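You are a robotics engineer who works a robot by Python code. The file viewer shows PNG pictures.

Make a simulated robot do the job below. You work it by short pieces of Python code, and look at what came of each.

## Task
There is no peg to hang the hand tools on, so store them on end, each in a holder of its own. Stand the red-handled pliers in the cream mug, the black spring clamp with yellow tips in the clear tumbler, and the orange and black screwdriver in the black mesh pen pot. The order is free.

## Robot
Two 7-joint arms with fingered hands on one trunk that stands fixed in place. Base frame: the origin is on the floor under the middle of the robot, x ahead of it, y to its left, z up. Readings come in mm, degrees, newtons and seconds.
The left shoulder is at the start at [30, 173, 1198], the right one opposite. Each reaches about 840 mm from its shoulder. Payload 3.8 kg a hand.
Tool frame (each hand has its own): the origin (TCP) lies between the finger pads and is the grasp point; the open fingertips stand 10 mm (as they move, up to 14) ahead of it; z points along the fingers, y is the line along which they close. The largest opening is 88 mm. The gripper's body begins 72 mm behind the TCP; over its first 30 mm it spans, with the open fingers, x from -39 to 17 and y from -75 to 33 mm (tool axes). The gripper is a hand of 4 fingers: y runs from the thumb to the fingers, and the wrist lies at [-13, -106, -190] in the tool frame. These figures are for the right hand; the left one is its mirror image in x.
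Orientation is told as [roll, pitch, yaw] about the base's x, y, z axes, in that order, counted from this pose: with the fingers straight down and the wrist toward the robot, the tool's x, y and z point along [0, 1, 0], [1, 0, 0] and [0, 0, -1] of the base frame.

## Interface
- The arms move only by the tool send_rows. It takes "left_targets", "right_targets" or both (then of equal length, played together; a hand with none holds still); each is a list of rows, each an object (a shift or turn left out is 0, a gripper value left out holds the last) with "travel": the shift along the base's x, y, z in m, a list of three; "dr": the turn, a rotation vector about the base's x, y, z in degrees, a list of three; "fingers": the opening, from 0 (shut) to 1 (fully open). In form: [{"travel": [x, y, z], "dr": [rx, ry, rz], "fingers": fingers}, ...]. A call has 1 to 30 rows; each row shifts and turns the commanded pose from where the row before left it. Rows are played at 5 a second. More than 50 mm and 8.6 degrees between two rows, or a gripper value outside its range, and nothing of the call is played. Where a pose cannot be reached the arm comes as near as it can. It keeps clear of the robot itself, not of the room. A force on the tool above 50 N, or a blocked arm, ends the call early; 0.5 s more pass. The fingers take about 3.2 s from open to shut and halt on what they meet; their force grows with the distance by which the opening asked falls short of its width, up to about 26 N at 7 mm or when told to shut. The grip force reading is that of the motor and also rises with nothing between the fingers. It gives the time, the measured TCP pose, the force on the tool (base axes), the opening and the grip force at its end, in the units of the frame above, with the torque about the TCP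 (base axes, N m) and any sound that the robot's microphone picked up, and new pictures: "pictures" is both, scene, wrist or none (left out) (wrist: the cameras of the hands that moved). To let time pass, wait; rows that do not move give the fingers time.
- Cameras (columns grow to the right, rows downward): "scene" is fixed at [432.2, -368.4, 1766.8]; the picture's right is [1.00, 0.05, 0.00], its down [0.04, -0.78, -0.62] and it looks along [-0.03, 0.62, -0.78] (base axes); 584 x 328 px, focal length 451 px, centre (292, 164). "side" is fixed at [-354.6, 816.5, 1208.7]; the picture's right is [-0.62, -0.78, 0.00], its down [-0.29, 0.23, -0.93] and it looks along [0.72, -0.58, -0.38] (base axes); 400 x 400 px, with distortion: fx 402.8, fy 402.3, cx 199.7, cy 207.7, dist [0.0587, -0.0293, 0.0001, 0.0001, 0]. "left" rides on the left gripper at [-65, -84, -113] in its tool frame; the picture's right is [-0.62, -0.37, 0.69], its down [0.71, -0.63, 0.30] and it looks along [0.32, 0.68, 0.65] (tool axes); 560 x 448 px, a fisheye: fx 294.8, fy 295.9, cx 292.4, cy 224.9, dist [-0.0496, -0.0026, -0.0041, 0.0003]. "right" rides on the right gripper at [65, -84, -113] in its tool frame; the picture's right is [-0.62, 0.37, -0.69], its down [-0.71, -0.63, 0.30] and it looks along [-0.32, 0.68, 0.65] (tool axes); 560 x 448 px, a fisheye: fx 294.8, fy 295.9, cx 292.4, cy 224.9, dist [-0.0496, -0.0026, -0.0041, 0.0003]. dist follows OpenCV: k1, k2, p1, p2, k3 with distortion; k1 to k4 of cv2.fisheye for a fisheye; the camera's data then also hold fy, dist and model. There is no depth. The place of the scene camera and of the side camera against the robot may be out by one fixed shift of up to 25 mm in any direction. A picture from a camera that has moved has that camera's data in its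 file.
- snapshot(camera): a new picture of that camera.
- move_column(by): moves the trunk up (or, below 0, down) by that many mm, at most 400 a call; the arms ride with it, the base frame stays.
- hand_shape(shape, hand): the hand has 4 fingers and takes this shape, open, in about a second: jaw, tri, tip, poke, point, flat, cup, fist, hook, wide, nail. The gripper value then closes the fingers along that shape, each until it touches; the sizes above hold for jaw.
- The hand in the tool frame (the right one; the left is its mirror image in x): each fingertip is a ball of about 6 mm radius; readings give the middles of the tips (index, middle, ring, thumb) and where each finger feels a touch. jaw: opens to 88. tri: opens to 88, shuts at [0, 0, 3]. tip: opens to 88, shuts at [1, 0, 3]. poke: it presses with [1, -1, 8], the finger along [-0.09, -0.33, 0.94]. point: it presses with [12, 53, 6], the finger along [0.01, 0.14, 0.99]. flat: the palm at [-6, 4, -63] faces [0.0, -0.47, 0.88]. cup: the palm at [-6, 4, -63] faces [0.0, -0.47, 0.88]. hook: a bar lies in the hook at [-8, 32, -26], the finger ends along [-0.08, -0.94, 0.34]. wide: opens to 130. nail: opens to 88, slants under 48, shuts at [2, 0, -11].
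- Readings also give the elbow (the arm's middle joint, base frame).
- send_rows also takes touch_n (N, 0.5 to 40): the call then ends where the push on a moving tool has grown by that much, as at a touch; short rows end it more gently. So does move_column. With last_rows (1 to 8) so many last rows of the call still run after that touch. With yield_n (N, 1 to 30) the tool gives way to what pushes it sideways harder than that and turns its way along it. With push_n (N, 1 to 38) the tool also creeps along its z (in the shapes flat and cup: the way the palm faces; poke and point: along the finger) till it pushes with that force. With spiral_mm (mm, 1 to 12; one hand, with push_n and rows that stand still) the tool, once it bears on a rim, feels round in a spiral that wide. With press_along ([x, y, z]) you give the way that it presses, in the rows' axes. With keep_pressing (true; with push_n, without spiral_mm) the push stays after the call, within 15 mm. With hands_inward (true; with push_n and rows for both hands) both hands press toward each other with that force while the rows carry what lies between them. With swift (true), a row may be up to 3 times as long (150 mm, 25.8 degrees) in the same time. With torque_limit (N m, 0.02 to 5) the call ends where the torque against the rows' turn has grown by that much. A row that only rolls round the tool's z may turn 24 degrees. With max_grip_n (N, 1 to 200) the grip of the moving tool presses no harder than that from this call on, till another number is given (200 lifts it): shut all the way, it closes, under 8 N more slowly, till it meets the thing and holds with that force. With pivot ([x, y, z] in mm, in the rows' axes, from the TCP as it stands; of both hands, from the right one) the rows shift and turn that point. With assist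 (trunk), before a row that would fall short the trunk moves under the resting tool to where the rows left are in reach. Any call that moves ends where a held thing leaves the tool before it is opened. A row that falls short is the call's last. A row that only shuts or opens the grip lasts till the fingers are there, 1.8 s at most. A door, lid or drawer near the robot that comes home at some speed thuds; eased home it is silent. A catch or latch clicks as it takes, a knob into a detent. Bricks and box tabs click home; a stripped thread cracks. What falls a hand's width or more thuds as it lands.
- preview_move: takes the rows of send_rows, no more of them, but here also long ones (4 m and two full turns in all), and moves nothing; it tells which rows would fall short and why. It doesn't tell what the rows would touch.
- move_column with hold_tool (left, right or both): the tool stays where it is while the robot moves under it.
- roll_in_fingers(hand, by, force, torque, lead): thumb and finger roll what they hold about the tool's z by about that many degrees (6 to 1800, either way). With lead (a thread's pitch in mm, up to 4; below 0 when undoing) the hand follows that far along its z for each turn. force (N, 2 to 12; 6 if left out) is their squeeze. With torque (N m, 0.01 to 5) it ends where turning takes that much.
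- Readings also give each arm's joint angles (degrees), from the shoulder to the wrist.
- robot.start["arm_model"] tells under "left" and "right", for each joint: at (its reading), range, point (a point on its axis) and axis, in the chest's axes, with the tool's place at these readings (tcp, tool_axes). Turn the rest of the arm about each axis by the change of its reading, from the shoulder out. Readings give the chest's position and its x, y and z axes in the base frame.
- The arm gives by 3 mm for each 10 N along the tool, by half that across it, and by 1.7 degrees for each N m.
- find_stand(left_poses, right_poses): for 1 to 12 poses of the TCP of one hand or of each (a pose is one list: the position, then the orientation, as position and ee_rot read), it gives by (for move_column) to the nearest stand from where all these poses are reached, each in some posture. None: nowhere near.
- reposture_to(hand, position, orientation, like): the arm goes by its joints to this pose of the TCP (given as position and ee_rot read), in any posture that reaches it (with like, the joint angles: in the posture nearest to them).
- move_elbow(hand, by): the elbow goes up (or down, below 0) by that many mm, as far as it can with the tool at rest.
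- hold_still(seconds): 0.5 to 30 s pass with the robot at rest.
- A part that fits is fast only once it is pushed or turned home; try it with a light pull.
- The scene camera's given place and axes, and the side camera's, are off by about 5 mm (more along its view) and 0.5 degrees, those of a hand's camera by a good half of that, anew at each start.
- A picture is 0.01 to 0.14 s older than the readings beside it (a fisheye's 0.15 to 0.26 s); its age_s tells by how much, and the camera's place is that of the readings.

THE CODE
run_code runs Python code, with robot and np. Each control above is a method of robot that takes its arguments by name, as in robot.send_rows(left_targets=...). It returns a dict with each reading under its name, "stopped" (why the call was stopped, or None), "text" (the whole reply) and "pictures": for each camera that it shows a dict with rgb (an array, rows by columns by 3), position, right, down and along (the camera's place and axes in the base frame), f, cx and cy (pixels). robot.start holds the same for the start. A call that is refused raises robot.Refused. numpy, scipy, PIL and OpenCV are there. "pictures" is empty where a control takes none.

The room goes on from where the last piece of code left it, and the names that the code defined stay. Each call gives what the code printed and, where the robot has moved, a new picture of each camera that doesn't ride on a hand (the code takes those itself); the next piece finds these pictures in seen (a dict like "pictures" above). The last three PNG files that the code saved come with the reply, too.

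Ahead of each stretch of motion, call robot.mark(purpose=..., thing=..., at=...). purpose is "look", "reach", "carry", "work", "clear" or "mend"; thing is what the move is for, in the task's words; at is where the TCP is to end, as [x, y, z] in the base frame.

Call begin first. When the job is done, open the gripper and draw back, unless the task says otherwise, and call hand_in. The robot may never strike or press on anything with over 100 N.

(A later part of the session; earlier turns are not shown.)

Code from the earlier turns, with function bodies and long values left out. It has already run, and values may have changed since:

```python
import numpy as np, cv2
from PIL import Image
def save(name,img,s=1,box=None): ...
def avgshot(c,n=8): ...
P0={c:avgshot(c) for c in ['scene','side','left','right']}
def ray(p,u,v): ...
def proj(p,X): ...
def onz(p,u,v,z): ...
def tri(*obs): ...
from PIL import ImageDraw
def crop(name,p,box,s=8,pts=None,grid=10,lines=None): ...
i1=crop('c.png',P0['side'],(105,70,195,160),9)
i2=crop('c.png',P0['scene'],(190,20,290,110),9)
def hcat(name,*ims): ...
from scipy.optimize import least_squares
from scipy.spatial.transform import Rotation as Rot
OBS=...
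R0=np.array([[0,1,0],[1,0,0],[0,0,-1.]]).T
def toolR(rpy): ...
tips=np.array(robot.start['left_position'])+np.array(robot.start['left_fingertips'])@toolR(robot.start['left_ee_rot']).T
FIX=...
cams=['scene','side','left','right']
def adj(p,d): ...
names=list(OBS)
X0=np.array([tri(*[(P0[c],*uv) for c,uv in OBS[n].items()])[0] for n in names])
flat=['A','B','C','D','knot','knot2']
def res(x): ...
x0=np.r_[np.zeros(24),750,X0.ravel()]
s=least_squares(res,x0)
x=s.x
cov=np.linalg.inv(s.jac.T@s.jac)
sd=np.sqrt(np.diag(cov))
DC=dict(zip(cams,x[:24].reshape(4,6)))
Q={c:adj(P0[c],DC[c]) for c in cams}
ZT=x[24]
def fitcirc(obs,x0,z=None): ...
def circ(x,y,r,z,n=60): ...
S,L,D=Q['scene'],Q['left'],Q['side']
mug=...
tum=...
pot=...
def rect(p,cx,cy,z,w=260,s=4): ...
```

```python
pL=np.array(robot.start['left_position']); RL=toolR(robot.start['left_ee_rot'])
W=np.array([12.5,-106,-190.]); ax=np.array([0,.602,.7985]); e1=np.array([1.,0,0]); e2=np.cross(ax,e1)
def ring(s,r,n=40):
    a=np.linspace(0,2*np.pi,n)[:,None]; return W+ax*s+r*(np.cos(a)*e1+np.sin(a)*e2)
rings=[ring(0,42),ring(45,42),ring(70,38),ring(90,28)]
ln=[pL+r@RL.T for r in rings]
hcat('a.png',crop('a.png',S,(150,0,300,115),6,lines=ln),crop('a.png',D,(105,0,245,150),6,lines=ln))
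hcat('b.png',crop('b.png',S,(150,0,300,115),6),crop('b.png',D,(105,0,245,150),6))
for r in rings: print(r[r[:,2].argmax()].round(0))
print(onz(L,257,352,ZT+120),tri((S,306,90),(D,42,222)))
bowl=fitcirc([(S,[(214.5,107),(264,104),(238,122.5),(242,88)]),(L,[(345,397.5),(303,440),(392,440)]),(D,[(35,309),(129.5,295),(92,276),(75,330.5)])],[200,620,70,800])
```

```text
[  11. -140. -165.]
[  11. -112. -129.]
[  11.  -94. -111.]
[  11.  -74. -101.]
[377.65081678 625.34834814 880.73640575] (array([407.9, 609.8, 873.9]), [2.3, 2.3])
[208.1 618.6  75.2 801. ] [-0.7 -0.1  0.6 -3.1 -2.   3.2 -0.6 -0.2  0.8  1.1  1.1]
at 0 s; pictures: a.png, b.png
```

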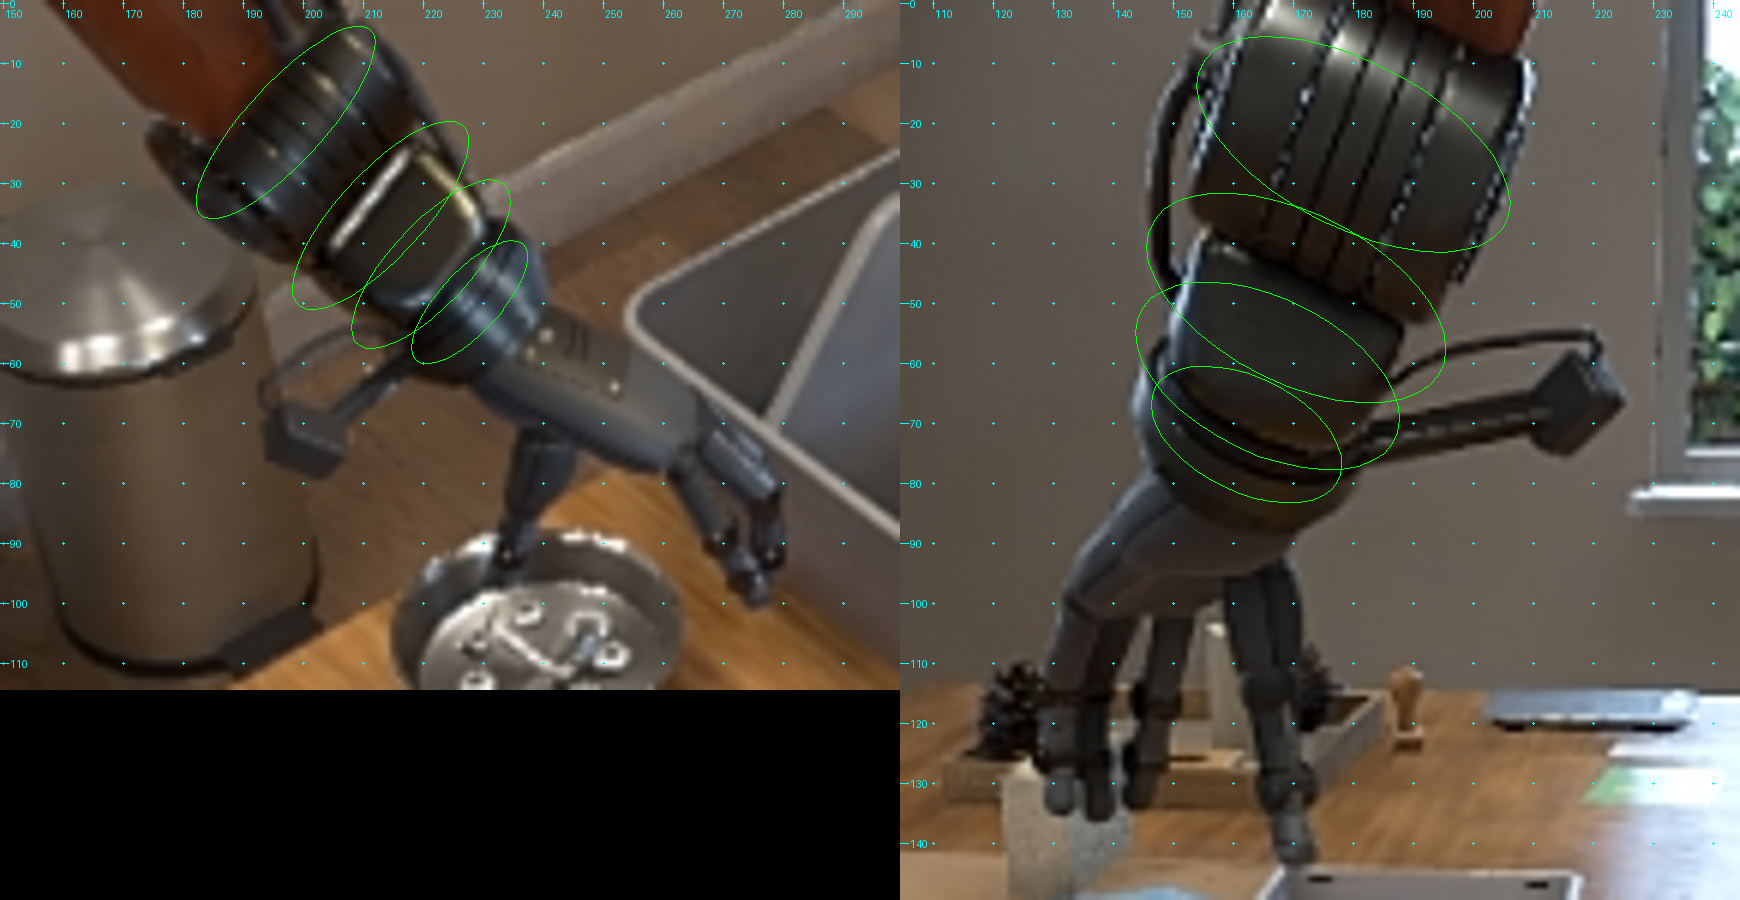

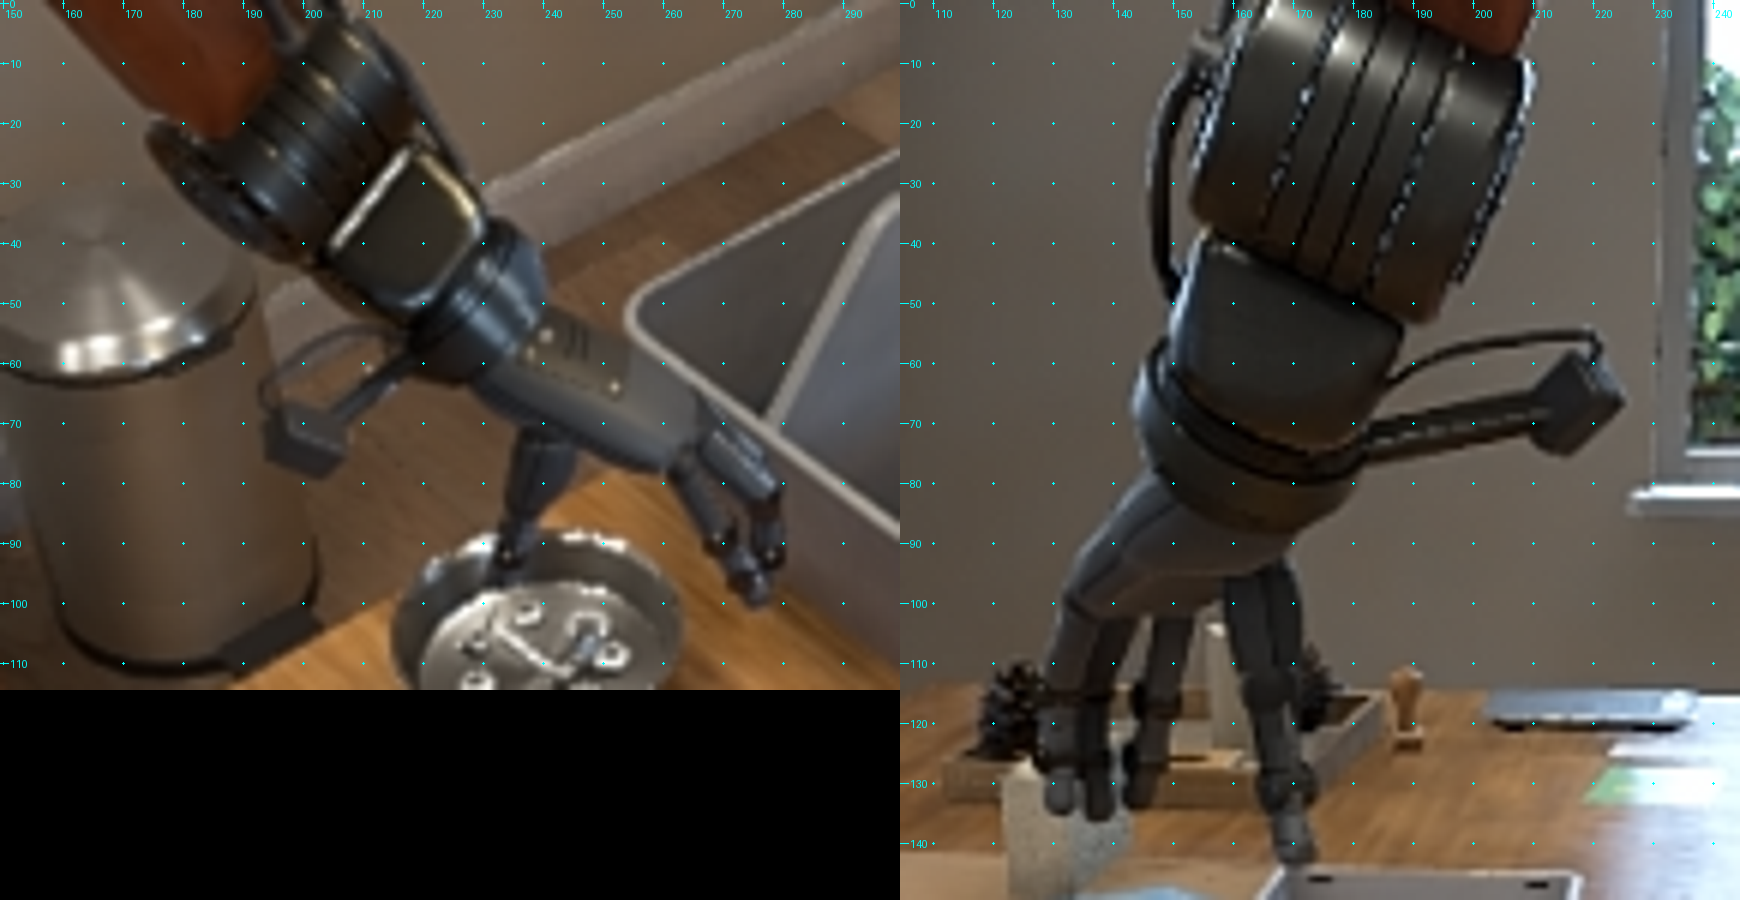

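```python
# screwdriver shaft line from three views
def plane(p,a,b):
    o,d1=ray(p,*a); _,d2=ray(p,*b); n=np.cross(d1,d2); n/=np.linalg.norm(n); return n,n@o
pl=[plane(S,(260.6,129),(272.7,148)),plane(L,(370,383.3),(397.5,321)),plane(D,(110,278),(129,259.3))]
for y in (557,467,420,380):
    A=np.array([[n[0],n[2]] for n,_ in pl]); b=np.array([c-n[1]*y for n,c in pl]); sol=np.linalg.lstsq(A,b,rcond=None)[0]; print(y,sol.round(1),(A@sol-b).round(1))
U=lambda v:np.array(v,float)/np.linalg.norm(v)
def az(a): return np.array([np.cos(np.radians(a)),np.sin(np.radians(a)),0])
def rpy(R): return Rot.from_matrix(R@R0.T).as_euler('xyz',degrees=True)
def graspR(hand,tipaz,tilt):
    t=az(tipaz); a=np.radians(tilt); z=np.array([0,0,-1.])*np.cos(a)+t*np.sin(a); d=t*np.cos(a)+np.array([0,0,1.])*np.sin(a)
    x=d if hand=='left' else -d
    return np.c_[x,np.cross(z,x),z]
def placeR(hand,phi,pitch):
    a=np.radians(pitch); z=az(phi)*np.cos(a)+np.array([0,0,-1.])*np.sin(a); d=-az(phi)*np.sin(a)+np.array([0,0,-1.])*np.cos(a)
    x=d if hand=='left' else -d
    return np.c_[x,np.cross(z,x),z]
AM=robot.start['arm_model']
def fk(hand,q,cz=1197.4):
    m=AM[hand]; R=np.eye(3); t=np.zeros(3); pts=[]
    for i in range(7):
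        p=np.array(m['point'][i]); a=np.array(m['axis'][i]); pts.append(R@p+t)
        Ri=Rot.from_rotvec(a*np.radians(q[i]-m['at'][i])).as_matrix()
        t=t+R@(p-Ri@p); R=R@Ri
    c=np.array([0,0,cz])
    return R@np.array(m['tcp'])+t+c,R@np.array(m['tool_axes']).T,np.array(pts)+c
def ik(hand,p,R,q0,cz=1197.4):
    rg=np.array(AM[hand]['range']); q0=np.clip(q0,rg[:,0]+.1,rg[:,1]-.1)
    def r(q):
        pp,RR,_=fk(hand,q,cz); return np.r_[pp-p,3*np.degrees(Rot.from_matrix(RR@R.T).as_rotvec()),0.03*(q-q0)]
    s=least_squares(r,q0,bounds=(rg[:,0],rg[:,1])); return s.x,np.linalg.norm(s.fun[:6])
def track(hand,poses,q,cz=1197.4,n=6):
    p,R,_=fk(hand,q,cz)
    for p1,R1 in poses:
        rv=Rot.from_matrix(R1@R.T).as_rotvec(); em=0
        for k in range(1,n+1):
            q,e=ik(hand,p+(np.array(p1)-p)*k/n,Rot.from_rotvec(rv*k/n).as_matrix()@R,q,cz); em=max(em,e)
        p,R=np.array(p1,float),R1; pts=fk(hand,q,cz)[2]
        print(p.round(0),'turn',round(np.degrees(np.linalg.norm(rv))),q.round(0),'err',round(em,1),'elbow',pts[3].round(0),'wrist',pts[5].round(0))
    return q
qL=np.array(robot.start['left_joint angles']); qR=np.array(robot.start['right_joint angles'])
gS=([359,413,777],graspR('left',120,2)); pS=([530,552,930],placeR('left',0,15))
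gC=([150,470,773],graspR('left',144,8)); pC=([560,72,890],placeR('left',-45,18))
gP=([600,180,771],graspR('right',-44.3,3)); pP=([405,315,895],placeR('right',110,15))
up=lambda g,h:(np.array(g[0])+[0,0,h],g[1])
for cz in (1197,1120):
    print(cz); track('left',[up(gS,80),gS,up(gS,100),up(pS,120),pS,up(pS,120),up(gC,100),gC,up(gC,100),up(pC,120),pC],qL,cz)
    track('right',[up(gP,120),gP,up(gP,120),up(pP,120),pP],qR,cz)
F=lambda g:[float(v) for v in np.r_[g[0],rpy(g[1])]]
print(robot.find_stand(left_poses=[F(g) for g in (gS,pS,up(pS,120),gC,up(gC,100),pC,up(pC,120))],right_poses=[F(g) for g in (gP,pP,up(pP,120))]))
```

```text
557 [273.1 769.8] [ 0.5 -0.7  0.1]
467 [323.7 775.9] [ 0.2 -0.2  0. ]
420 [350.2 779. ] [-0.  0. -0.]
380 [372.7 781.7] [-0.2  0.2 -0. ]
1197
[359. 413. 857.] turn 30 [ 26.  45. -21. 128.  -5. -41.  -5.] err 0.1 elbow [ 250.  359. 1346.] wrist [ 264.  365. 1047.]
[359. 413. 777.] turn 0 [ 31.  60. -19. 118.  -6. -47.  -4.] err 0.0 elbow [ 277.  371. 1267.] wrist [264. 365. 967.]
[359. 413. 877.] turn 0 [ 25.  41. -21. 129.  -5. -39.  -6.] err 0.0 elbow [ 240.  354. 1366.] wrist [ 264.  365. 1067.]
[ 530.  552. 1050.] turn 95 [ 51.  41.  11. 106.  -5. -57.  61.] err 0.0 elbow [ 184.  420. 1340.] wrist [ 343.  446. 1087.]
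[530. 552. 930.] turn 0 [ 53.  61.   9.  94. -10. -64.  62.] err 0.0 elbow [ 213.  438. 1237.] wrist [343. 446. 967.]
[ 530.  552. 1050.] turn 0 [ 51.  41.  11. 106.  -5. -57.  61.] err 0.0 elbow [ 184.  420. 1340.] wrist [ 343.  446. 1087.]
[150. 470. 873.] turn 89 [ 49.  39. -26. 145.  -9. -59.  -4.] err 0.0 elbow [ 168.  423. 1350.] wrist [  99.  376. 1063.]
[150. 470. 773.] turn 0 [ 54.  60. -22. 132.  -6. -66.  -2.] err 0.0 elbow [ 194.  450. 1237.] wrist [ 99. 376. 963.]
[150. 470. 873.] turn 0 [ 49.  39. -26. 145.  -9. -59.  -4.] err 0.0 elbow [ 168.  424. 1351.] wrist [  99.  376. 1063.]
[ 560.   72. 1010.] turn 80 [ 28.  63.  30. 123.  -6. -72.  31.] err 24.5 elbow [ 302.  334. 1267.] wrist [ 355.  128. 1057.]
[560.  72. 890.] turn 0 [ 29.  81.  21. 109. -19. -74.  35.] err 0.0 elbow [ 318.  319. 1165.] wrist [355. 128. 937.]
[600. 180. 891.] turn 46 [-27.  84.  -7.  56.  -1.  14. -23.] err 0.0 elbow [ 321.  -39. 1246.] wrist [ 528.  102. 1081.]
[600. 180. 771.] turn 0 [-21. 106.  -4.  31.  -2.  16. -27.] err 0.0 elbow [ 311.  -33. 1117.] wrist [528. 102. 961.]
[600. 180. 891.] turn 0 [-27.  84.  -7.  56.  -1.  14. -23.] err 0.0 elbow [ 321.  -39. 1246.] wrist [ 528.  102. 1081.]
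[ 405.  315. 1015.] turn 81 [ 14. 101.  59.  98.  -5. -19. -18.] err 0.0 elbow [ 340. -190. 1106.] wrist [ 369.  103. 1052.]
[405. 315. 895.] turn 0 [ 19. 118.  57.  83. -37. -10.  -2.] err 0.1 elbow [ 299. -175. 1017.] wrist [369. 103. 932.]
1120
[359. 413. 857.] turn 30 [ 20.  30. -24. 133.  -4. -31.  -8.] err 0.1 elbow [ 204.  337. 1339.] wrist [ 264.  365. 1047.]
[359. 413. 777.] turn 0 [ 26.  46. -21. 127.  -6. -41.  -5.] err 0.0 elbow [ 253.  358. 1267.] wrist [264. 365. 967.]
[359. 413. 877.] turn 0 [ 18.  26. -26. 134.  -2. -28. -10.] err 0.0 elbow [ 189.  330. 1355.] wrist [ 264.  365. 1067.]
[ 530.  552. 1050.] turn 95 [ 44.  30.   4. 109.  -1. -50.  64.] err 0.0 elbow [ 169.  385. 1323.] wrist [ 343.  446. 1087.]
[530. 552. 930.] turn 0 [ 47.  48.   3. 103.  -6. -61.  66.] err 0.0 elbow [ 211.  417. 1234.] wrist [343. 446. 967.]
[ 530.  552. 1050.] turn 0 [ 44.  30.   4. 109.  -1. -50.  64.] err 0.0 elbow [ 169.  385. 1323.] wrist [ 343.  446. 1087.]
[150. 470. 873.] turn 89 [ 51.  17. -23. 147.  -8. -35. -12.] err 16.9 elbow [  98.  374. 1365.] wrist [ 106.  400. 1067.]
[150. 470. 773.] turn 0 [ 62.  42. -13. 143.  -5. -61. -14.] err 13.8 elbow [ 135.  451. 1251.] wrist [ 99. 376. 963.]
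[150. 470. 873.] turn 0 [ 67.  16.  -5. 147.  -2. -35. -21.] err 16.9 elbow [  74.  382. 1364.] wrist [ 106.  400. 1067.]
[ 560.   72. 1010.] turn 80 [ 28.  50.  36. 128.   4. -67.  30.] err 36.8 elbow [ 275.  335. 1258.] wrist [ 355.  128. 1057.]
[560.  72. 890.] turn 0 [ 29.  69.  26. 119. -11. -74.  32.] err 0.0 elbow [ 312.  331. 1153.] wrist [355. 128. 937.]
[600. 180. 891.] turn 46 [-30.  74.  -7.  61.  -1.  18. -21.] err 0.0 elbow [ 309.  -45. 1223.] wrist [ 528.  102. 1081.]
[600. 180. 771.] turn 0 [-25.  90.  -6.  50.  -2.  12. -23.] err 0.0 elbow [ 323.  -37. 1131.] wrist [528. 102. 961.]
[600. 180. 891.] turn 0 [-30.  74.  -7.  61.  -1.  18. -21.] err 0.0 elbow [ 309.  -45. 1223.] wrist [ 528.  102. 1081.]
[ 405.  315. 1015.] turn 81 [  9.  88.  59. 103.   3. -21. -11.] err 0.0 elbow [ 353. -191. 1108.] wrist [ 369.  103. 1052.]
[405. 315. 895.] turn 0 [ 16. 107.  57.  93. -13. -16. -16.] err 0.0 elbow [ 329. -187.  995.] wrist [369. 103. 932.]
{'stopped': None, 'text': 'by: None', 'by': None, 'pictures': {}}
at 0 s; pictures: scene, side
```

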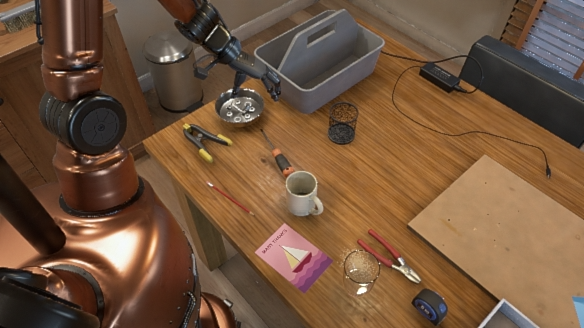

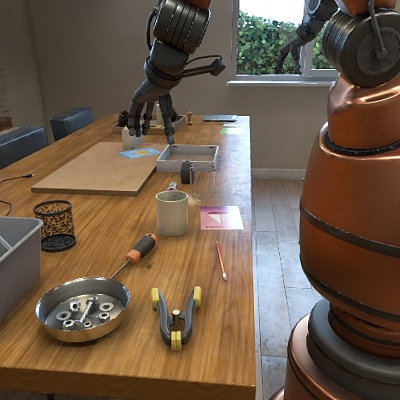

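```python
ST={'left':(np.array(robot.start['left_position']),toolR(robot.start['left_ee_rot'])),'right':(np.array(robot.start['right_position']),toolR(robot.start['right_ee_rot']))}
def longrows(hand,poses,start=None):
    p,R=start or ST[hand]; rows=[]
    for g in poses:
        p1,R1=np.array(g[0],float),g[1]
        rows.append({'travel':list(map(float,(p1-p)/1000)),'dr':list(map(float,Rot.from_matrix(R1@R.T).as_rotvec(degrees=True)))}); p,R=p1,R1
    return rows
def pv(hand,poses):
    r=robot.preview_move(**{hand+'_targets':longrows(hand,poses)}); print(r['text']); return r
for n,h,g in [('gS','left',gS),('pS','left',pS),('pSup','left',up(pS,120)),('gC','left',gC),('gCup','left',up(gC,100)),('pC','left',pC),('pCup','left',up(pC,120)),('gP','right',gP),('pP','right',pP),('pPup','right',up(pP,120))]:
    print(n,robot.find_stand(**{h+'_poses':[F(g)]})['text'])
r=pv('left',[up(gS,80),gS,up(gS,100),up(pS,120),pS]); print(r.keys())
pv('left',[up(gC,80),gC,up(gC,80),([330,400,1000],placeR('left',20,60)),up(pC,120),pC])
pv('right',[up(gP,120),gP,up(gP,120),up(pP,120),pP]);
```

```text
gS by: 0.0
pS by: 0.0
pSup by: 0.0
gC by: 0.0
gCup by: 0.0
pC by: 0.0
pCup by: 0.0
gP by: -200.0
pP by: -100.0
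pPup by: 0.0
every row is in reach
left fingertips at the last pose, as now bent (base frame): [[534.0, 601.0, 935.0], [531.0, 602.0, 921.0], [525.0, 602.0, 908.0], [532.0, 502.0, 930.0]]
dict_keys(['stopped', 'text', 'every row is in reach', 'left fingertips at the last pose, as now bent (base frame)', 'pictures'])
left hand would fall short: row 4, 5, 6 (row 4: joint 4 at its end (1 is at the shoulder); short by 198.0 mm and 54.0 degrees; another posture of the arm reaches the last pose; with assist the robot looks for a place from which the rows are in reach)
left fingertips at the last pose, as now bent (base frame): [[598.0, 104.0, 894.0], [596.0, 107.0, 881.0], [591.0, 112.0, 868.0], [526.0, 36.0, 890.0]]
every row is in reach
right fingertips at the last pose, as now bent (base frame): [[449.0, 335.0, 900.0], [451.0, 333.0, 886.0], [453.0, 327.0, 874.0], [357.0, 299.0, 896.0]]
at 0 s; pictures: scene, side
```

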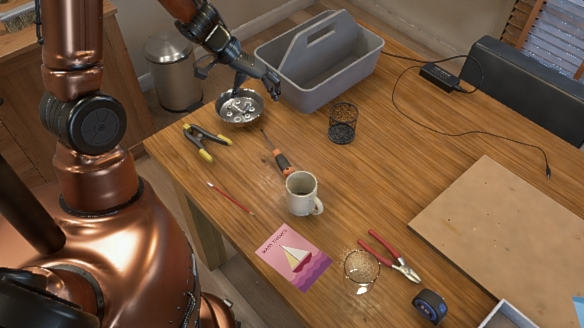

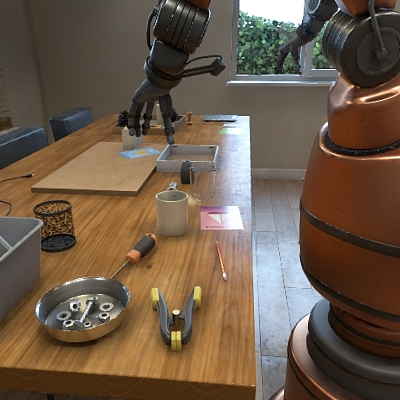

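```python
from scipy.interpolate import CubicSpline, PchipInterpolator
CMD={h:[ST[h][0].copy(),ST[h][1].copy(),1.0] for h in ST}
LAST=dict(robot.start)
def path(hand,wps,v=35,w=7,start=None,ease=(True,True),nmin=2):
    p0,Rs=(start or CMD[hand])[:2]
    Ps=np.array([p0]+[np.array(g[0],float) for g in wps]); Vs=np.array([np.zeros(3)]+[Rot.from_matrix(g[1]@Rs.T).as_rotvec(degrees=True) for g in wps])
    d=np.maximum(np.linalg.norm(np.diff(Ps,axis=0),axis=1)/v,np.linalg.norm(np.diff(Vs,axis=0),axis=1)/w)+1e-6
    t=np.r_[0,np.cumsum(d)]; f=PchipInterpolator(t,np.c_[Ps,Vs])
    tt=np.linspace(0,t[-1],400); Y=f(tt)
    c=np.r_[0,np.cumsum(np.maximum(np.linalg.norm(np.diff(Y[:,:3],axis=0),axis=1)/v,np.linalg.norm(np.diff(Y[:,3:],axis=0),axis=1)/w)+1e-9)]
    n=nmin
    while True:
        k=np.arange(n); sp=np.ones(n)
        if ease[0]: sp=np.minimum(sp,(k+1)/3)
        if ease[1]: sp=np.minimum(sp,(n-k)/3)
        if sp.sum()>=c[-1]: break
        n+=1
    Y=f(np.interp(np.cumsum(sp)/sp.sum()*c[-1],c,tt))
    return [(y[:3],Rot.from_rotvec(y[3:],degrees=True).as_matrix()@Rs) for y in Y]
def show(r,hand):
    print('t',r['time'],'stopped',r['stopped'],{k[len(hand)+1:]:v for k,v in r.items() if k.startswith(hand+'_')},'chest',r.get('chest position'),{k:v for k,v in r.items() if not k.startswith(('left_','right_','chest','trunk')) and k not in('time','stopped','text','pictures')})
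def meas(hand,r=None):
    r=r or LAST; return np.array(r[hand+'_position']),toolR(r[hand+'_ee_rot'])
def play(hand,poses,fingers=None,extra=(),**kw):
    global LAST
    rows=longrows(hand,poses,start=tuple(CMD[hand][:2]))
    if fingers is not None:
        for row in rows: row['fingers']=float(fingers)
        CMD[hand][2]=fingers
    rows+=list(extra)
    r=robot.send_rows(**{hand+'_targets':rows},**kw); LAST={**LAST,**r}
    if r['stopped']: CMD[hand][:2]=meas(hand,r)
    elif poses: CMD[hand][:2]=[np.array(poses[-1][0]),poses[-1][1]]
    show(r,hand); print('cmd',CMD[hand][0].round(1),rpy(CMD[hand][1]).round(1)); return r
# hand camera correction carried in the tool frame
HC={h:(ST[h][1].T@DC[h][:3],ST[h][1].T@DC[h][3:]) for h in ST}
def shot(c,n=4):
    p=avgshot(c,n)
    if c in HC:
        R=meas(c)[1]; q=adj(p,np.r_[R@HC[c][0],R@HC[c][1]]); q['raw']=p; q['tcp']=meas(c); return q
    return adj(p,DC[c])
gS=([357,411,777],graspR('left',120,0))
robot.mark(purpose='reach',thing='orange and black screwdriver',at=gS[0])
ps=path('left',[up(gS,55)]); print(len(ps))
r=play('left',ps,fingers=0.68)
L1=shot('left'); D1=shot('side'); S1=shot('scene')
axl=[np.linspace([375,380,778],[274,557,765],10)]
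crop('a.png',L1,(0,0,560,448),3,lines=axl,pts=[gS[0]],grid=20)
hcat('b.png',crop('b.png',D1,(90,170,200,290),8,lines=axl,pts=[gS[0]]),crop('b.png',S1,(230,90,340,210),8,lines=axl,pts=[gS[0]]))
```

```text
9
t 2.4 stopped None {'position': [356.6, 411.8, 832.3], 'ee_rot': [0.2, -0.1, 30.2], 'wrist_force': [-1.1, -0.2, 1.7], 'torque': [0.0, 0.01, 0.0], 'opening': 61.7, 'finger_force': 0.2, 'shape': 'jaw', 'fingertips': [[-5.0, 35.2, 4.2], [9.2, 36.1, 2.8], [23.1, 36.8, 0.0], [-0.1, -37.1, 3.2]], 'joint angles': [34.5, 48.3, -13.6, 125.4, -5.6, -42.9, -9.0], 'elbow': [243.0, 385.7, 1318.5]} chest [-0.2, -1.1, 1197.4] {"left joints allow a turn about the tool's z of": [330.0, -350.0]}
cmd [357. 411. 832.] [ 0.  0. 30.]
at 2 s; pictures: scene, side, a.png, b.png
```

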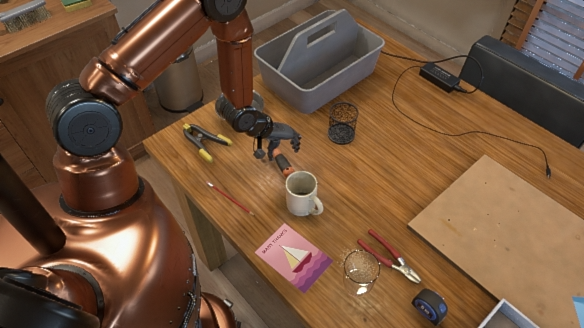

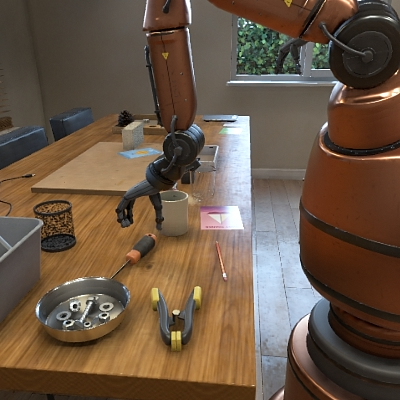

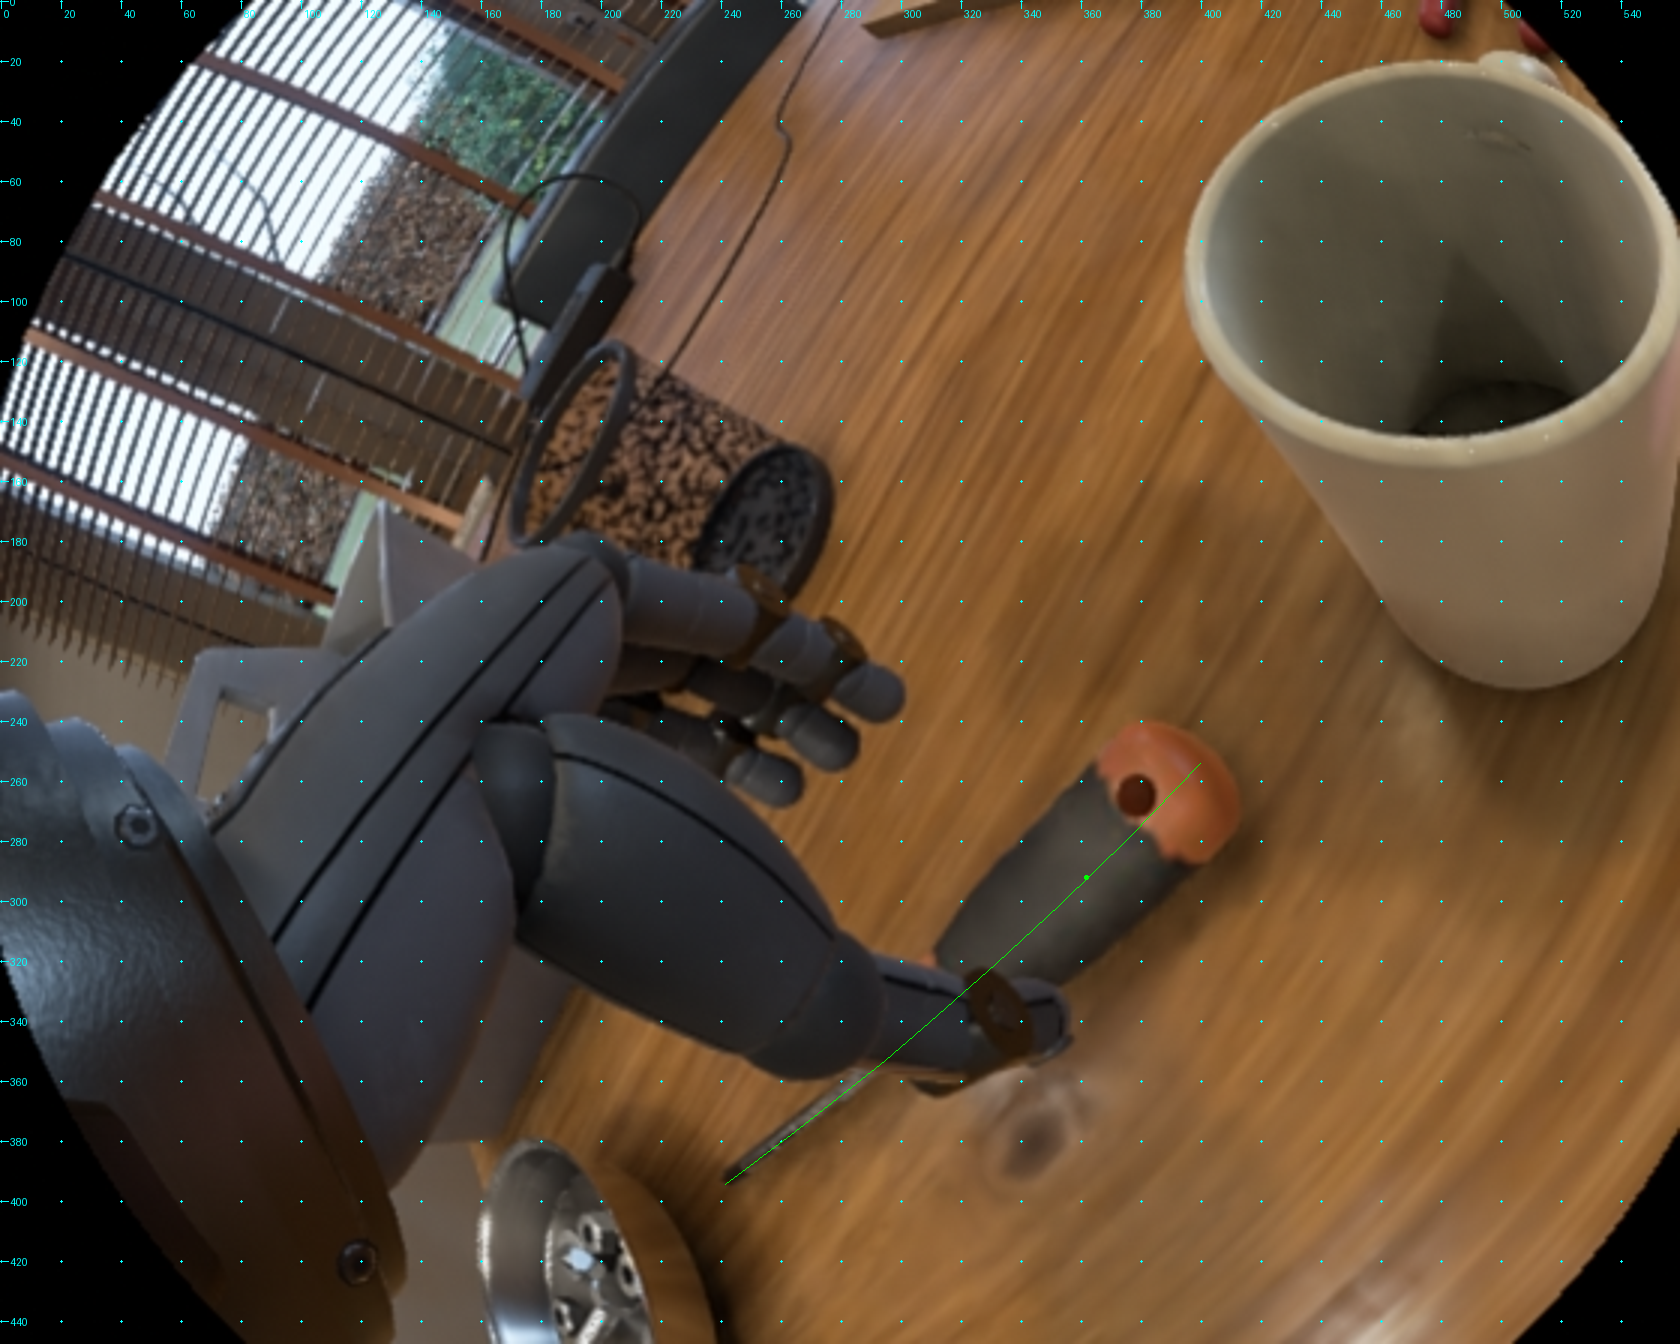

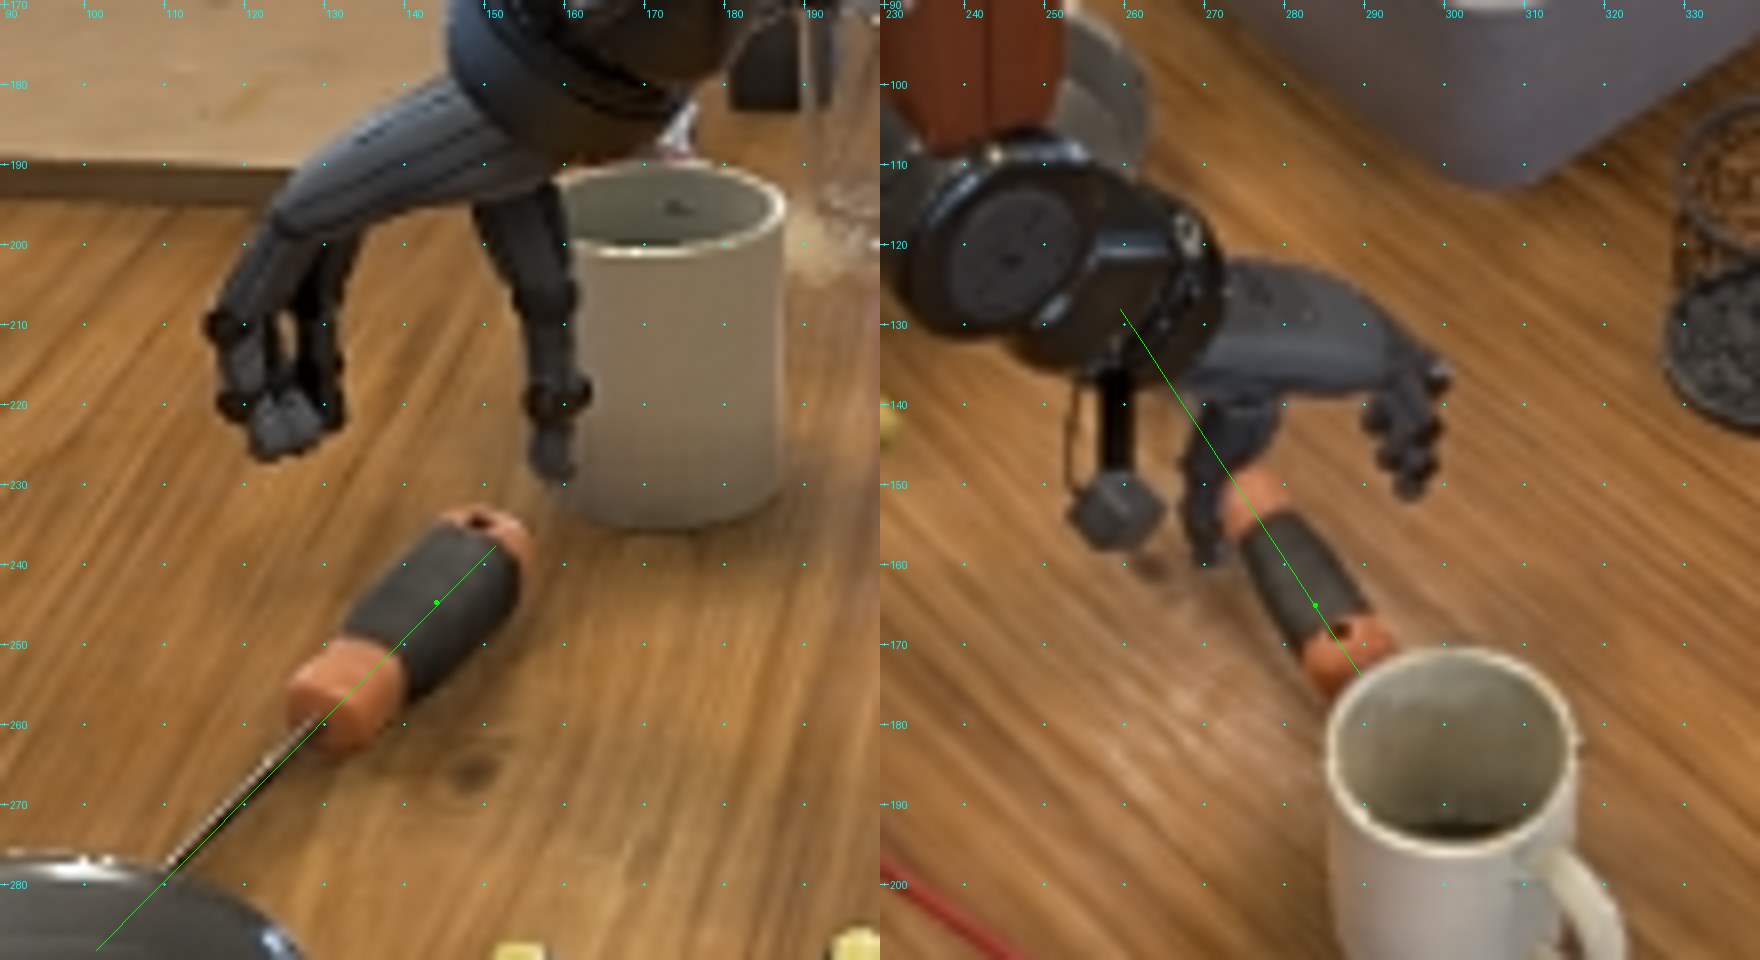

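```python
print('knot',tri((L1,343.5,380),(L,427,324.5),(S,263,159.8),(D,148.2,265.8)),tri((L1,343.5,380),(L,427,324.5)))
print('hole',tri((L1,378.5,264.5),(L,417,257.5),(S,286.8,168.3),(D,149.5,234.7)),tri((L1,378.5,264.5),(L,417,257.5)))
print('tip',tri((L1,241,392),(L,370,383.3),(S,260.4,128.6)))
mug=fitcirc([(L1,[(394.3,90),(478,19.5),(478,154.5),(420,38),(540,131),(540,45),(420,137)]),(S,[(285.2,183.5),(316.7,183.5),(301,170.3),(301,196.8)]),(L,[(399.5,172),(459.5,163),(433,137.5),(425,196.5)])],mug)
pot=fitcirc([(L1,[(203,113),(211.5,128),(174,182),(169.5,168),(198,163)]),(S,[(329,112),(358,112),(343,101.2),(343,123)]),(L,[(287.5,248),(253,259),(266,278)]),(D,[(32.7,208),(71.3,204)])],pot)
def tipsW(h): p,R=meas(h); return p+np.array(LAST[h+'_fingertips'])@R.T
print(proj(L1,tipsW('left')).round(1),proj(D1,tipsW('left')).round(1),proj(S1,tipsW('left')).round(1))
```

```text
knot (array([295.6, 439.5, 760.8]), [0.8, 0.4, 0.5, 0.1]) (array([295.8, 440.1, 758.9]), [0.3, 0.3])
hole (array([367. , 389.4, 791.9]), [0.6, 0.5, 0.5, 0.2]) (array([368. , 390.2, 789.6]), [0.3, 0.3])
tip (array([276.1, 556.5, 764.6]), [0.9, 0.9, 0.7])
[408.6 296.7  39.8 855.3] [ 0.1 -0.3 -0.   1.3 -1.   0.   0.1 -0.1 -1.5 -0.4  1.5  0.4  0.3 -0.7
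  0.3]
[517.2 549.7  43.6 854.7] [ 1.3  2.4 -3.3  8.   7.9 -2.8 -2.7 -0.7 -0.4 -3.3 -1.6 -1.2 -1.2 -2.5]
[[291.6 230.6]
 [275.1 245.5]
 [258.2 258.8]
 [341.4 338.1]] [[129.9 221.3]
 [126.3 223.1]
 [122.7 224.3]
 [157.7 226.6]] [[296.  149.9]
 [293.9 145.9]
 [291.8 141.7]
 [271.  158. ]]
at 2 s; pictures: none, as the robot has not moved
```

```python
gS=([358,410.5,776.5],graspR('left',120,0))
robot.mark(purpose='reach',thing='orange and black screwdriver',at=gS[0])
r=play('left',path('left',[gS],v=25),extra=[{'fingers':0.0},{}],max_grip_n=20)
print(r['text'])
L2=shot('left'); D2=shot('side')
hcat('a.png',crop('a.png',L2,(100,150,420,448),3,grid=20),crop('b.png',D2,(90,180,200,290),8,lines=axl))
```

```text
t 6.0 stopped None {'position': [359.2, 410.4, 775.7], 'ee_rot': [0.2, -0.1, 30.1], 'wrist_force': [0.5, -0.3, -0.9], 'mean force': [0.28, 0.54, -0.22], 'torque': [0.0, -0.01, -0.02], 'opening': 23.1, 'finger_force': 19.7, 'shape': 'jaw', 'fingertips': [[-5.4, 16.1, 3.0], [9.7, 16.9, 3.3], [23.4, 16.9, 0.6], [-1.1, -23.0, 3.0]], 'touch': [[-4.8, 13.1, 4.8], [9.9, 12.5, 3.8], [22.9, 12.4, 1.4], [-1.1, -19.3, 2.2]], 'joint angles': [36.9, 58.6, -12.9, 118.2, -6.2, -46.1, -8.2], 'elbow': [258.4, 391.2, 1262.7]} chest [-0.2, -1.0, 1197.4] {"left joints allow a turn about the tool's z of": [330.0, -340.0]}
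cmd [358.  410.5 776.5] [ 0.  0. 30.]
time: 6.0
left_position: [359.2, 410.4, 775.7]
left_ee_rot: [0.2, -0.1, 30.1]
left_wrist_force: [0.5, -0.3, -0.9]
left_mean force: [0.28, 0.54, -0.22]
left_torque: [0.0, -0.01, -0.02]
left_opening: 23.1
left_finger_force: 19.7
left_shape: jaw
left_fingertips: [[-5.4, 16.1, 3.0], [9.7, 16.9, 3.3], [23.4, 16.9, 0.6], [-1.1, -23.0, 3.0]]
left_touch: [[-4.8, 13.1, 4.8], [9.9, 12.5, 3.8], [22.9, 12.4, 1.4], [-1.1, -19.3, 2.2]]
left_joint angles: [36.9, 58.6, -12.9, 118.2, -6.2, -46.1, -8.2]
left_elbow: [258.4, 391.2, 1262.7]
right_position: [590.2, -316.7, 1108.4]
right_ee_rot: [0.1, 0.1, 0.0]
right_wrist_force: [0.6, 1.0, -0.3]
right_mean force: [-0.03, 0.05, -0.14]
right_torque: [0.03, -0.03, 0.02]
right_opening: 87.4
right_finger_force: 0.1
right_shape: jaw
right_fingertips: [[4.8, 49.3, 2.2], [-8.8, 50.2, 3.5], [-22.8, 49.6, -0.1], [-0.1, -49.8, 1.1]]
right_joint angles: [2.2, 30.4, -16.4, 89.6, 2.6, 20.2, -22.2]
right_elbow: [225.1, -278.9, 1434.5]
left joints allow a turn about the tool's z of: [330.0, -340.0]
trunk travel left (down, up): [-204.0, 386.0]
chest position: [-0.2, -1.0, 1197.4]
chest axes: [[1.0, 0.0, -0.0003], [0.0, 1.0, -0.0001], [0.0003, 0.0001, 1.0]]
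at 6 s; pictures: scene, side, b.png, a.png
```

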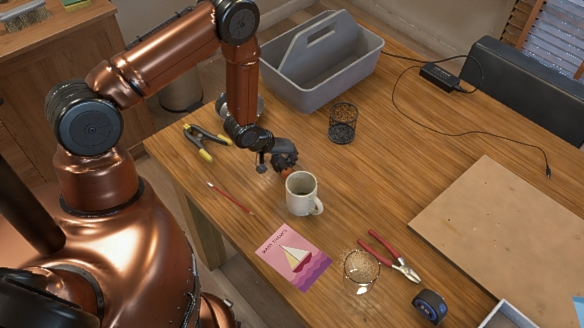

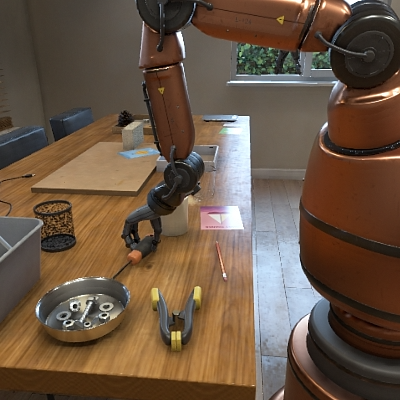

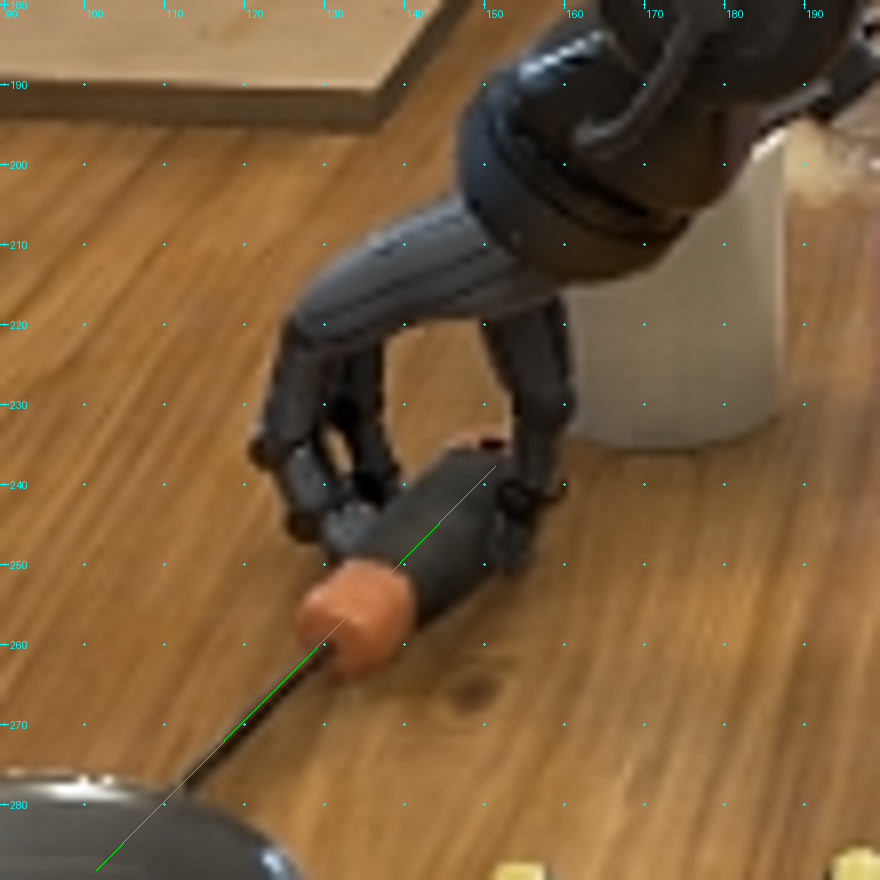

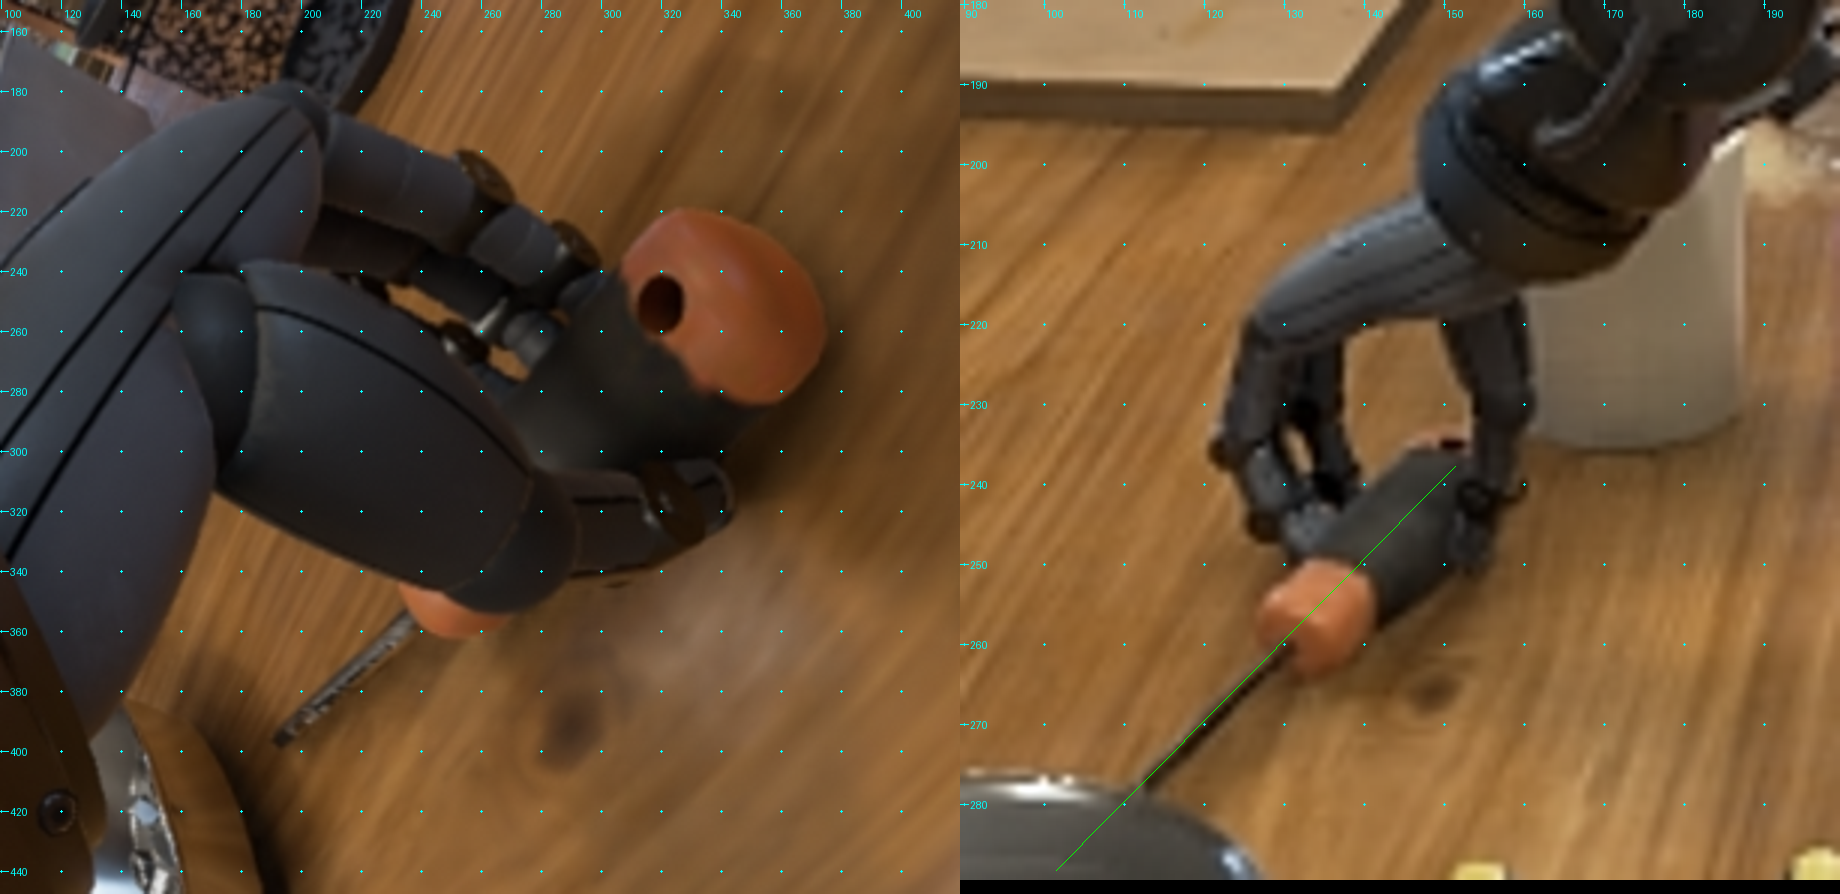

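```python
pot=np.array([517.5,550,42,855.]); 
tipT=np.array([168,-3,10.]); phi=-15
def poseTip(hand,tipW,R,tipT): return (np.array(tipW,float)-R@tipT,R)
def slerp(Ra,Rb,f): return Rot.from_rotvec(f*Rot.from_matrix(Rb@Ra.T).as_rotvec()).as_matrix()@Ra
Rh=placeR('left',phi,22+3)
hov=poseTip('left',np.r_[pot[:2],878]-15*az(phi),Rh,tipT)
fin=poseTip('left',np.r_[pot[:2],765]-35*az(phi),placeR('left',phi,34+3),tipT)
wps=[up(gS,55),poseTip('left',[325,540,862],slerp(gS[1],Rh,.3),tipT),poseTip('left',[430,540,888],slerp(gS[1],Rh,.72),tipT),hov]
ps=path('left',wps,v=30,w=6)
for p,R in ps: print(p.round(0),(p+R@tipT).round(0))
print(onz(S,306,91,878),onz(S,296,87,878),onz(S,317,87,878))
r=pv('left',ps+[fin])
ok='every row is in reach' in r['text'] and all((p+R@tipT)[1]<570 for p,R in ps)
if ok:
    robot.mark(purpose='carry',thing='orange and black screwdriver',at=list(map(float,fin[0].round())))
    r=play('left',ps,extra=[{},{}])
    L3=shot('left'); D3=shot('side'); S3=shot('scene')
    p,R=meas('left'); ln=[np.linspace(p+R@tipT,p+R@np.array([-36,-3,-1]),10),circ(*pot),circ(pot[0],pot[1],41,ZT)]
    crop('a.png',L3,(80,150,420,448),4,grid=20,lines=ln)
    hcat('b.png',crop('b.png',D3,(0,100,110,260),7,lines=ln),crop('b.png',S3,(300,20,420,160),8,lines=ln))
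```

```text
[358. 410. 786.] [271. 554. 776.]
[358. 410. 805.] [271. 554. 795.]
[358. 411. 834.] [271. 554. 824.]
[368. 412. 861.] [277. 553. 843.]
[385. 415. 883.] [289. 550. 852.]
[402. 418. 900.] [302. 546. 856.]
[419. 422. 917.] [317. 542. 859.]
[436. 427. 936.] [332. 539. 865.]
[454. 434. 955.] [349. 537. 872.]
[471. 444. 974.] [368. 536. 879.]
[488. 456. 991.] [387. 537. 884.]
[ 504.  468. 1006.] [406. 538. 888.]
[ 518.  480. 1016.] [426. 540. 888.]
[ 531.  494. 1023.] [445. 541. 886.]
[ 543.  508. 1029.] [464. 544. 884.]
[ 554.  524. 1033.] [484. 549. 882.]
[ 560.  535. 1034.] [497. 552. 879.]
[ 564.  541. 1034.] [503. 554. 878.]
[409.13158549 604.1925559  878.        ] [379.77098581 619.43269893 878.        ] [440.18676643 622.64321106 878.        ]
left hand would fall short: row 19 (row 19: the arm is stretched; short by 102.0 mm and 9.0 degrees; the last pose is in reach with the trunk moved by -150.0 mm; with assist the robot looks for a place from which the rows are in reach)
left fingertips at the last pose, as now bent (base frame): [[644.0, 554.0, 639.0], [635.0, 550.0, 629.0], [624.0, 545.0, 622.0], [644.0, 517.0, 652.0]]
at 6 s; pictures: scene, side
```

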